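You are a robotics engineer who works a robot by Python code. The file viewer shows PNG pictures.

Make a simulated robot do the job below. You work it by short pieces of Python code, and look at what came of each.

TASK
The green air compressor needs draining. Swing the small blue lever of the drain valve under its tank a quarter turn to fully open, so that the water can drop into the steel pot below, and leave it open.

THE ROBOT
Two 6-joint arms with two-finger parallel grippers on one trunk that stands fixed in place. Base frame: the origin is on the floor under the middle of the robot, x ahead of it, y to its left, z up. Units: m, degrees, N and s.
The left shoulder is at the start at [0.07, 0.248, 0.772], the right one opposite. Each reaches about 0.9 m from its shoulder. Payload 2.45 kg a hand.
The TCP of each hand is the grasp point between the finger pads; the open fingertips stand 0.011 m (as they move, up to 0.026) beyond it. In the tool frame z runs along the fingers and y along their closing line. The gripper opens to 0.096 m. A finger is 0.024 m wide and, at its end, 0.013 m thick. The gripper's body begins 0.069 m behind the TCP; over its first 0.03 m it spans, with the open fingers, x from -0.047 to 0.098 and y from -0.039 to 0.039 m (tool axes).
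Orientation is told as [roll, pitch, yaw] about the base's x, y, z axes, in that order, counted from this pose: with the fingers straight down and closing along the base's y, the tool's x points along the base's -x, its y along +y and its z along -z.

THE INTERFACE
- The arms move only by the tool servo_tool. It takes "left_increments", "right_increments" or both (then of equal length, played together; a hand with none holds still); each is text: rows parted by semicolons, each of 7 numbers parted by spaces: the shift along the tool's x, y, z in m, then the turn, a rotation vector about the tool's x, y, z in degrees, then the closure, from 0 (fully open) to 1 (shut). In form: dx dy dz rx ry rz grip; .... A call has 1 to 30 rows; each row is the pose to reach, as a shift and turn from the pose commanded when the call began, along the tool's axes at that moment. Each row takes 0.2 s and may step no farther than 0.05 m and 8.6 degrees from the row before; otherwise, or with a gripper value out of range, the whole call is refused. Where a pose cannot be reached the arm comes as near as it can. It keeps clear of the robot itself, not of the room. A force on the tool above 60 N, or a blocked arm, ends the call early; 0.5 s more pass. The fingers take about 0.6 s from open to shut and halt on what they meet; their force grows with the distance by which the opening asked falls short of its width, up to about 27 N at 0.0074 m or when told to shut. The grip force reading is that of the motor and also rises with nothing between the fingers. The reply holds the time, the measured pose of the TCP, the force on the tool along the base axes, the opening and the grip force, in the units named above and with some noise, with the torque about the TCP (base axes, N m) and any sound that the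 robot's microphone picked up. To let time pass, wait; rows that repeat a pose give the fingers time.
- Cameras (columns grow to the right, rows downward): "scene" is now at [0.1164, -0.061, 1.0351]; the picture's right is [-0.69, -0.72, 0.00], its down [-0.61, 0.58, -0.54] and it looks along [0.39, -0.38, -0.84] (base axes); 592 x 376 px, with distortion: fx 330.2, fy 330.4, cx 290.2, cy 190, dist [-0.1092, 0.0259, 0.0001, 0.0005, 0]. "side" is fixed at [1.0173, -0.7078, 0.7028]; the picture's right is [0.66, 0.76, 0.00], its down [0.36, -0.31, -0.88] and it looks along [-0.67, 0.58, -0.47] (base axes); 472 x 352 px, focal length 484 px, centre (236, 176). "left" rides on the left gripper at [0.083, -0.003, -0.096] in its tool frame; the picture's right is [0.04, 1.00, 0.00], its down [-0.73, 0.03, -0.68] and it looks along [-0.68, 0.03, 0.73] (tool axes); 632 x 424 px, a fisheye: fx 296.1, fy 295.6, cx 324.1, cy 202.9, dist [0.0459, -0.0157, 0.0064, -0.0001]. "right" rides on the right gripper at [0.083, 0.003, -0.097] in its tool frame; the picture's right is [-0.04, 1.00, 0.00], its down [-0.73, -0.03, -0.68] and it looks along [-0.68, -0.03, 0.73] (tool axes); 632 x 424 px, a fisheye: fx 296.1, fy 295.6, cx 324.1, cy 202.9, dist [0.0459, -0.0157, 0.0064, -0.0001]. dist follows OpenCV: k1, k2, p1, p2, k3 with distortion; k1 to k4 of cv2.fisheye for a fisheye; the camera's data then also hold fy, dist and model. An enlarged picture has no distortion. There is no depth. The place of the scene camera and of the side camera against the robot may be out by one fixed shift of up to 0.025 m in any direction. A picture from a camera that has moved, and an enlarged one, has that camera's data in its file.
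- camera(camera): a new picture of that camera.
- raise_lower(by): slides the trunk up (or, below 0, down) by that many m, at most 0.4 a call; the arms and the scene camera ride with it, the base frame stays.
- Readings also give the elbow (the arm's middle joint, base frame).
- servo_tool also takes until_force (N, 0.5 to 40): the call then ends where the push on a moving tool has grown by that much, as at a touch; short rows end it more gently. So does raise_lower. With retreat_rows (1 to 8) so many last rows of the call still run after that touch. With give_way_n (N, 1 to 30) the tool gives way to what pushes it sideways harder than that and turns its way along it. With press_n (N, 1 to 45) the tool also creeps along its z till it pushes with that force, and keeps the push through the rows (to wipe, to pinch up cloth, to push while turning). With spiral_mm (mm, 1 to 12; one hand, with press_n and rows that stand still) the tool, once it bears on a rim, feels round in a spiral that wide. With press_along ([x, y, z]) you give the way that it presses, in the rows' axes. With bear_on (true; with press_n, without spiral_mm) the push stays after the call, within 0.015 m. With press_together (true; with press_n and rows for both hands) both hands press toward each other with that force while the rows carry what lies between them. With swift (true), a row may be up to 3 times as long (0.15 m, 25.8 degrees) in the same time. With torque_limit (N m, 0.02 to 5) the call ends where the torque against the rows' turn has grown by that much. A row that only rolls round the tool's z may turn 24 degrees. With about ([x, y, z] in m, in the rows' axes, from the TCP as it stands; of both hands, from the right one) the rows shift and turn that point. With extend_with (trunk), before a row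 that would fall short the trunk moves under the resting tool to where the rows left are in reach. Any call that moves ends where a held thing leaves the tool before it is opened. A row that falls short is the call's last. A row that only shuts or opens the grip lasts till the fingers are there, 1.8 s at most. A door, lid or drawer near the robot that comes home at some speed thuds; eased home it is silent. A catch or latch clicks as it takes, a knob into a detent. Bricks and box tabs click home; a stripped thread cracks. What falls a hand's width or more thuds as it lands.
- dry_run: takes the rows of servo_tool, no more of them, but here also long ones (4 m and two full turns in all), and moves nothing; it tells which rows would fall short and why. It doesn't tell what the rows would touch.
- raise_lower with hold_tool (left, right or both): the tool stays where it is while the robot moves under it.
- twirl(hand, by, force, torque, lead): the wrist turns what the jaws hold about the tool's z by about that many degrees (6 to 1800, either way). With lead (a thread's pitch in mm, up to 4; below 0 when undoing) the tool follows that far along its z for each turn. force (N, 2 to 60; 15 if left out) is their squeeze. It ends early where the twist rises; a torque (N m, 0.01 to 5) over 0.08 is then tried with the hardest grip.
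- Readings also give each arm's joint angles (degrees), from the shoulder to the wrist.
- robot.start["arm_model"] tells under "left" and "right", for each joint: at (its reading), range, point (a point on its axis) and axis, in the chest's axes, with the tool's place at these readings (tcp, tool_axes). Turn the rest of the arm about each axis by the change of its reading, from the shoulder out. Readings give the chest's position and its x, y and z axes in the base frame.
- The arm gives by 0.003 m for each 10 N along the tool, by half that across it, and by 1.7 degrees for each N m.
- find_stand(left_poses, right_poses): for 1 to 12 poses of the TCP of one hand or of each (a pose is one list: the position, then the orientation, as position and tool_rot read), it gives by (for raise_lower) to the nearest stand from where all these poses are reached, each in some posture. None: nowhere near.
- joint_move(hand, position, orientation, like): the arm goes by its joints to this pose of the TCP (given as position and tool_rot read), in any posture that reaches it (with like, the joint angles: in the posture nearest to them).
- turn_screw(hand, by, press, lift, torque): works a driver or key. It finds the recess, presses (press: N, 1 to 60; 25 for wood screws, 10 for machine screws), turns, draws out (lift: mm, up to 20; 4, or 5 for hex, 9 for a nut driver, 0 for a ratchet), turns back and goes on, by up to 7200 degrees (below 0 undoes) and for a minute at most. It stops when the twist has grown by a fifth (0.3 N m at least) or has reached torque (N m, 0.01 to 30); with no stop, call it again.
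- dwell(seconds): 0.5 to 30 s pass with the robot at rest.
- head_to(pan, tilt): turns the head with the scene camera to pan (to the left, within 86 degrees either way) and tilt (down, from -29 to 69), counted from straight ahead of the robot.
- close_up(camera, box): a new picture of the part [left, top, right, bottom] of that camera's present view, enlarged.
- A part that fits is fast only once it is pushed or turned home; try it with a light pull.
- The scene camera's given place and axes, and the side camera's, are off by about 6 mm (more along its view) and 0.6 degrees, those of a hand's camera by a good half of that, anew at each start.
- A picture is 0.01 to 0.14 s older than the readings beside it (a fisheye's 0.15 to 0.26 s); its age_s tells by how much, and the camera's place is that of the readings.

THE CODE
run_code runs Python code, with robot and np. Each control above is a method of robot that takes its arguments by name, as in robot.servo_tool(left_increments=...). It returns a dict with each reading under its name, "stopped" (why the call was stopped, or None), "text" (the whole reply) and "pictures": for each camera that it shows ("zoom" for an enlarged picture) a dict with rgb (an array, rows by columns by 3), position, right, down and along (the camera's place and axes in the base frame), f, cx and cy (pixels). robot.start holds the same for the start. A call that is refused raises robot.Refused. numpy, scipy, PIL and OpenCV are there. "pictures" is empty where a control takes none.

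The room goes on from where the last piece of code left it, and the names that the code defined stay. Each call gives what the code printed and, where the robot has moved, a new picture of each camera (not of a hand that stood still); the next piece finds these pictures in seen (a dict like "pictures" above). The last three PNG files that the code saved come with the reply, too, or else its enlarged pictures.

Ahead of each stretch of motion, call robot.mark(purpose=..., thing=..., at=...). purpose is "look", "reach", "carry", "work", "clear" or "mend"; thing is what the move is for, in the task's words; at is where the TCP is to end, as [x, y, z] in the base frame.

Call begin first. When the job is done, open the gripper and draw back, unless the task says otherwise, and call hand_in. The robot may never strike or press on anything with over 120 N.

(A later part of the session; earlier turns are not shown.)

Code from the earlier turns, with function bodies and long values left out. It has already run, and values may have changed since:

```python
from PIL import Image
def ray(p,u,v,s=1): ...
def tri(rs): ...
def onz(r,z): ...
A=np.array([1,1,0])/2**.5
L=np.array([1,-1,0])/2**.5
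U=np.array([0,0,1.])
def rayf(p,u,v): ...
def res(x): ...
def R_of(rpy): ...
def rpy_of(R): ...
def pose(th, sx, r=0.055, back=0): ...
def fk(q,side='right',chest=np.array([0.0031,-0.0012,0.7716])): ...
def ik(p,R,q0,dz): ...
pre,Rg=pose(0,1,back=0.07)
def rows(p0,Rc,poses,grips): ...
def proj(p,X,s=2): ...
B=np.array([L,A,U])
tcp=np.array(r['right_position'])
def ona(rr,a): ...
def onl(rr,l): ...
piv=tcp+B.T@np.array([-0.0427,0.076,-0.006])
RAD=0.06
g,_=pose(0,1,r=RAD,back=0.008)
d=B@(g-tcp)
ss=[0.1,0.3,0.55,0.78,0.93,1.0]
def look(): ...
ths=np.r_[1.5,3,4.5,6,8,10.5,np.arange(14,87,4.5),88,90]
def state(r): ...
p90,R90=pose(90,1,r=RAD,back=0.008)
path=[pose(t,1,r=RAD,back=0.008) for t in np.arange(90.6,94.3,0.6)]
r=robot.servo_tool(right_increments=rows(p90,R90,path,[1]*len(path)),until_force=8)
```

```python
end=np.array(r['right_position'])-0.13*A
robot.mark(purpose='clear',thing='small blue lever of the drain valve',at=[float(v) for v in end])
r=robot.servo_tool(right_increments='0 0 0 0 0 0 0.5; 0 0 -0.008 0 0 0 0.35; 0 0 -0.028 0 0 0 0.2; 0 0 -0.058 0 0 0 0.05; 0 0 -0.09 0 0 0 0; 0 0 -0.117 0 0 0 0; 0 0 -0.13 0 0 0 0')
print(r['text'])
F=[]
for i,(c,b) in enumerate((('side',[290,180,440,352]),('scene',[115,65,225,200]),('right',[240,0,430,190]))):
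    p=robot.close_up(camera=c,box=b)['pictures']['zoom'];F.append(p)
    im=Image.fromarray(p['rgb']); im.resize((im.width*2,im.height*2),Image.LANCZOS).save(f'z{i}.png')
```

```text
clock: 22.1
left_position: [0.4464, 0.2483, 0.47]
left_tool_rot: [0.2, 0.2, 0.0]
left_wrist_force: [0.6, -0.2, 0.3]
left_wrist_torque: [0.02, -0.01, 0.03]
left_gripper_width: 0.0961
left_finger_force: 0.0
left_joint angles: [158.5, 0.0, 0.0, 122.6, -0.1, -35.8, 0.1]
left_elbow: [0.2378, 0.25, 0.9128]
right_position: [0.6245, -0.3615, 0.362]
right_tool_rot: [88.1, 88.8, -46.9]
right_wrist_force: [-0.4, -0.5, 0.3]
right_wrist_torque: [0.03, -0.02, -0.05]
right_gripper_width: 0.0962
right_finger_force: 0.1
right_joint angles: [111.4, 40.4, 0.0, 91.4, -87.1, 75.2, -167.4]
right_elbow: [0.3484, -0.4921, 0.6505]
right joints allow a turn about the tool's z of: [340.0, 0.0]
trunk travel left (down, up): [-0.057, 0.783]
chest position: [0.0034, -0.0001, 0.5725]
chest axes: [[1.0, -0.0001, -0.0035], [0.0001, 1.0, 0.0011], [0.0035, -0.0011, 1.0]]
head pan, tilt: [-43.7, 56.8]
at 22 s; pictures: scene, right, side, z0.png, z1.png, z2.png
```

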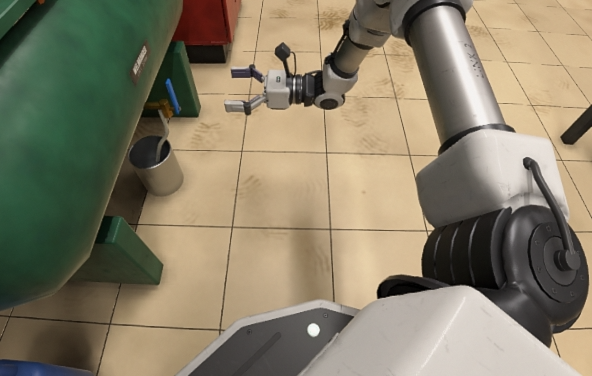

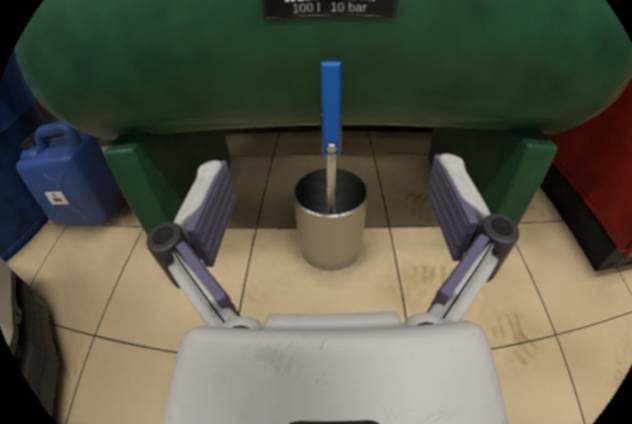

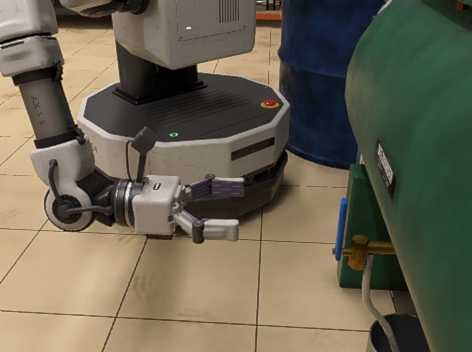

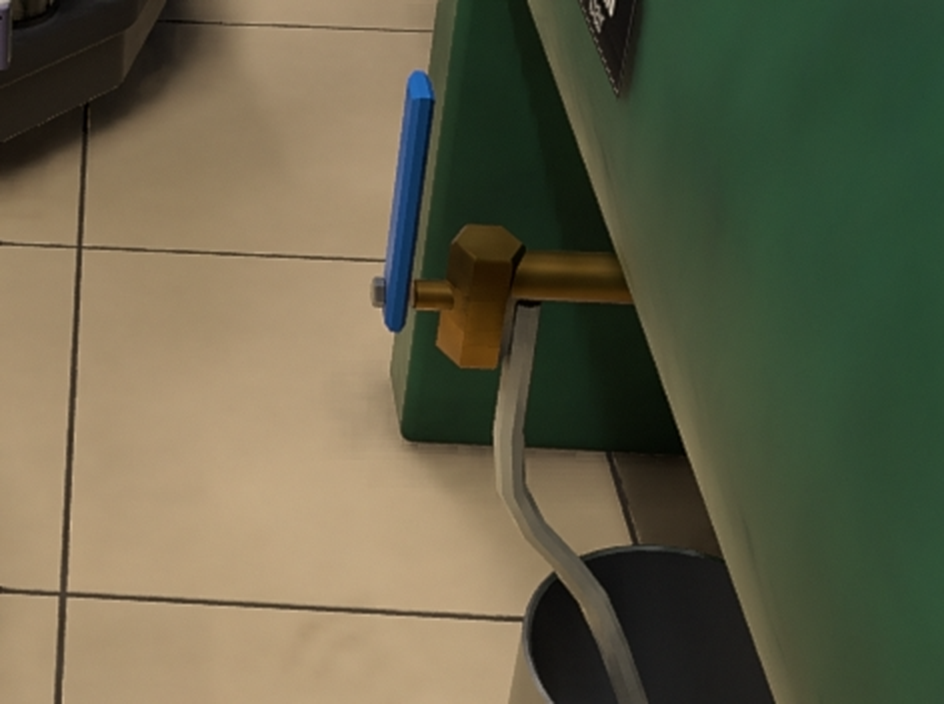

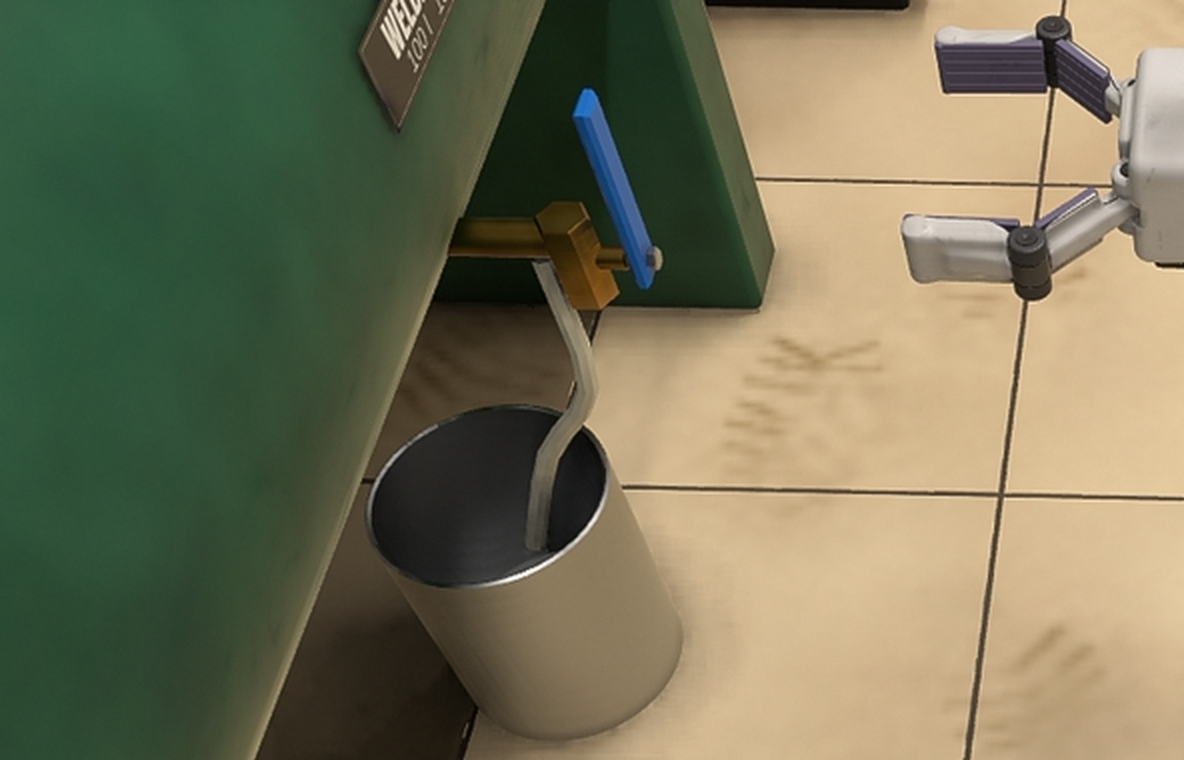

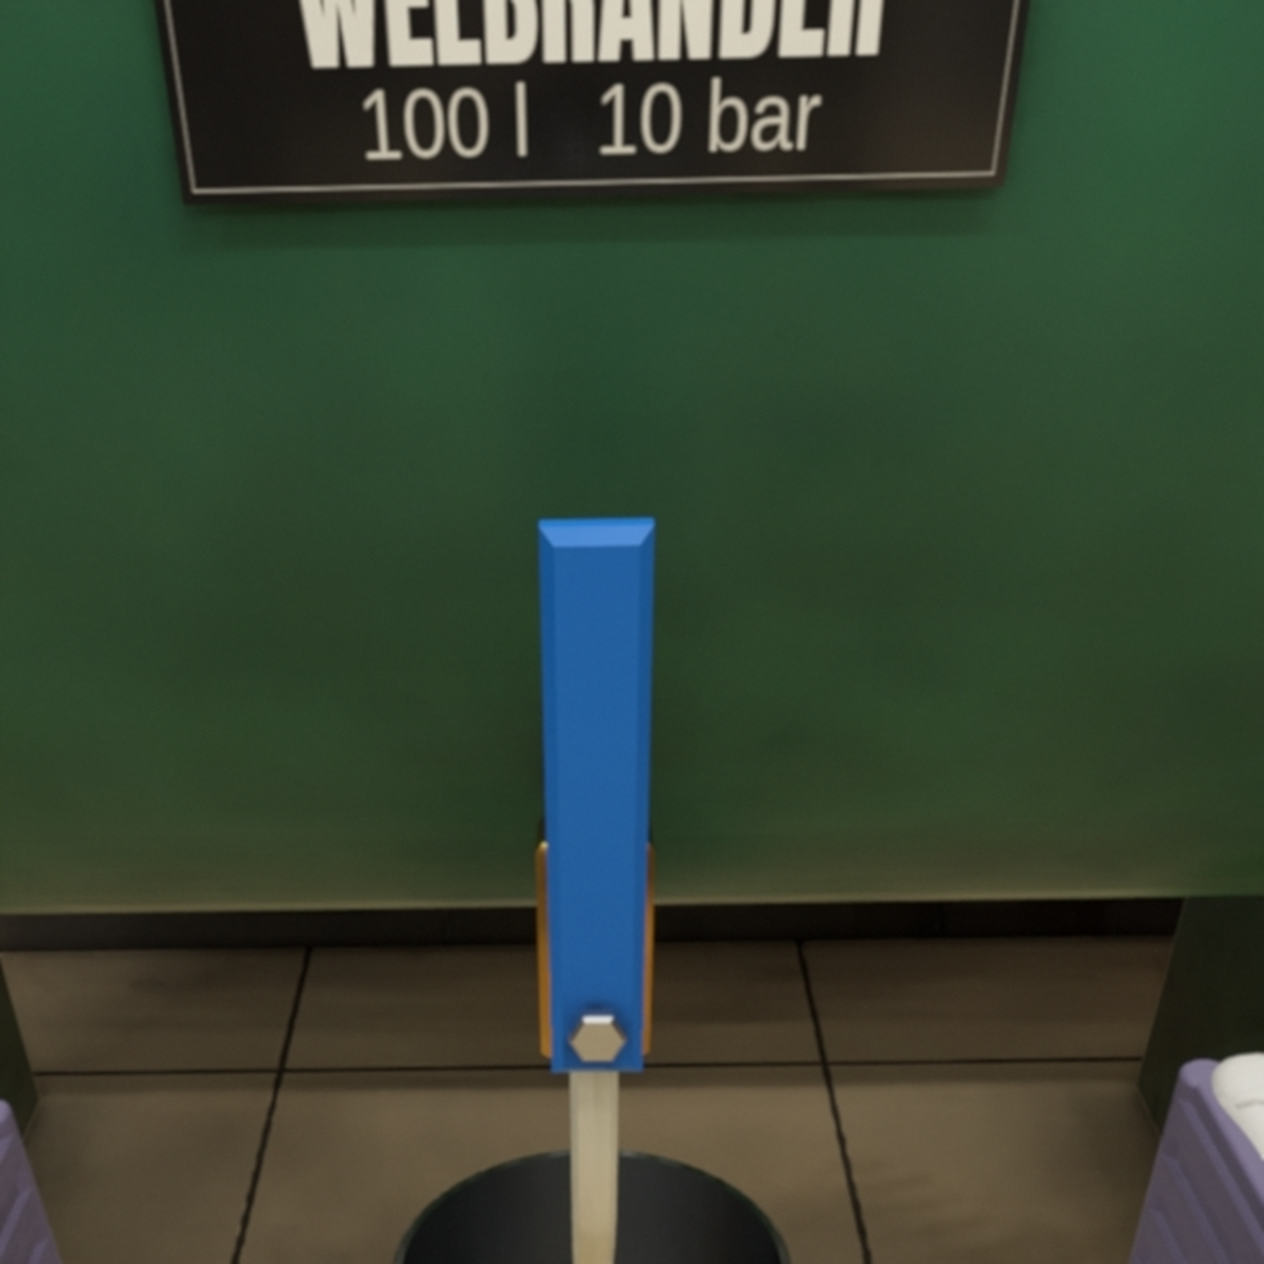

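Request:
hand_in()

```text
Handed in.
```

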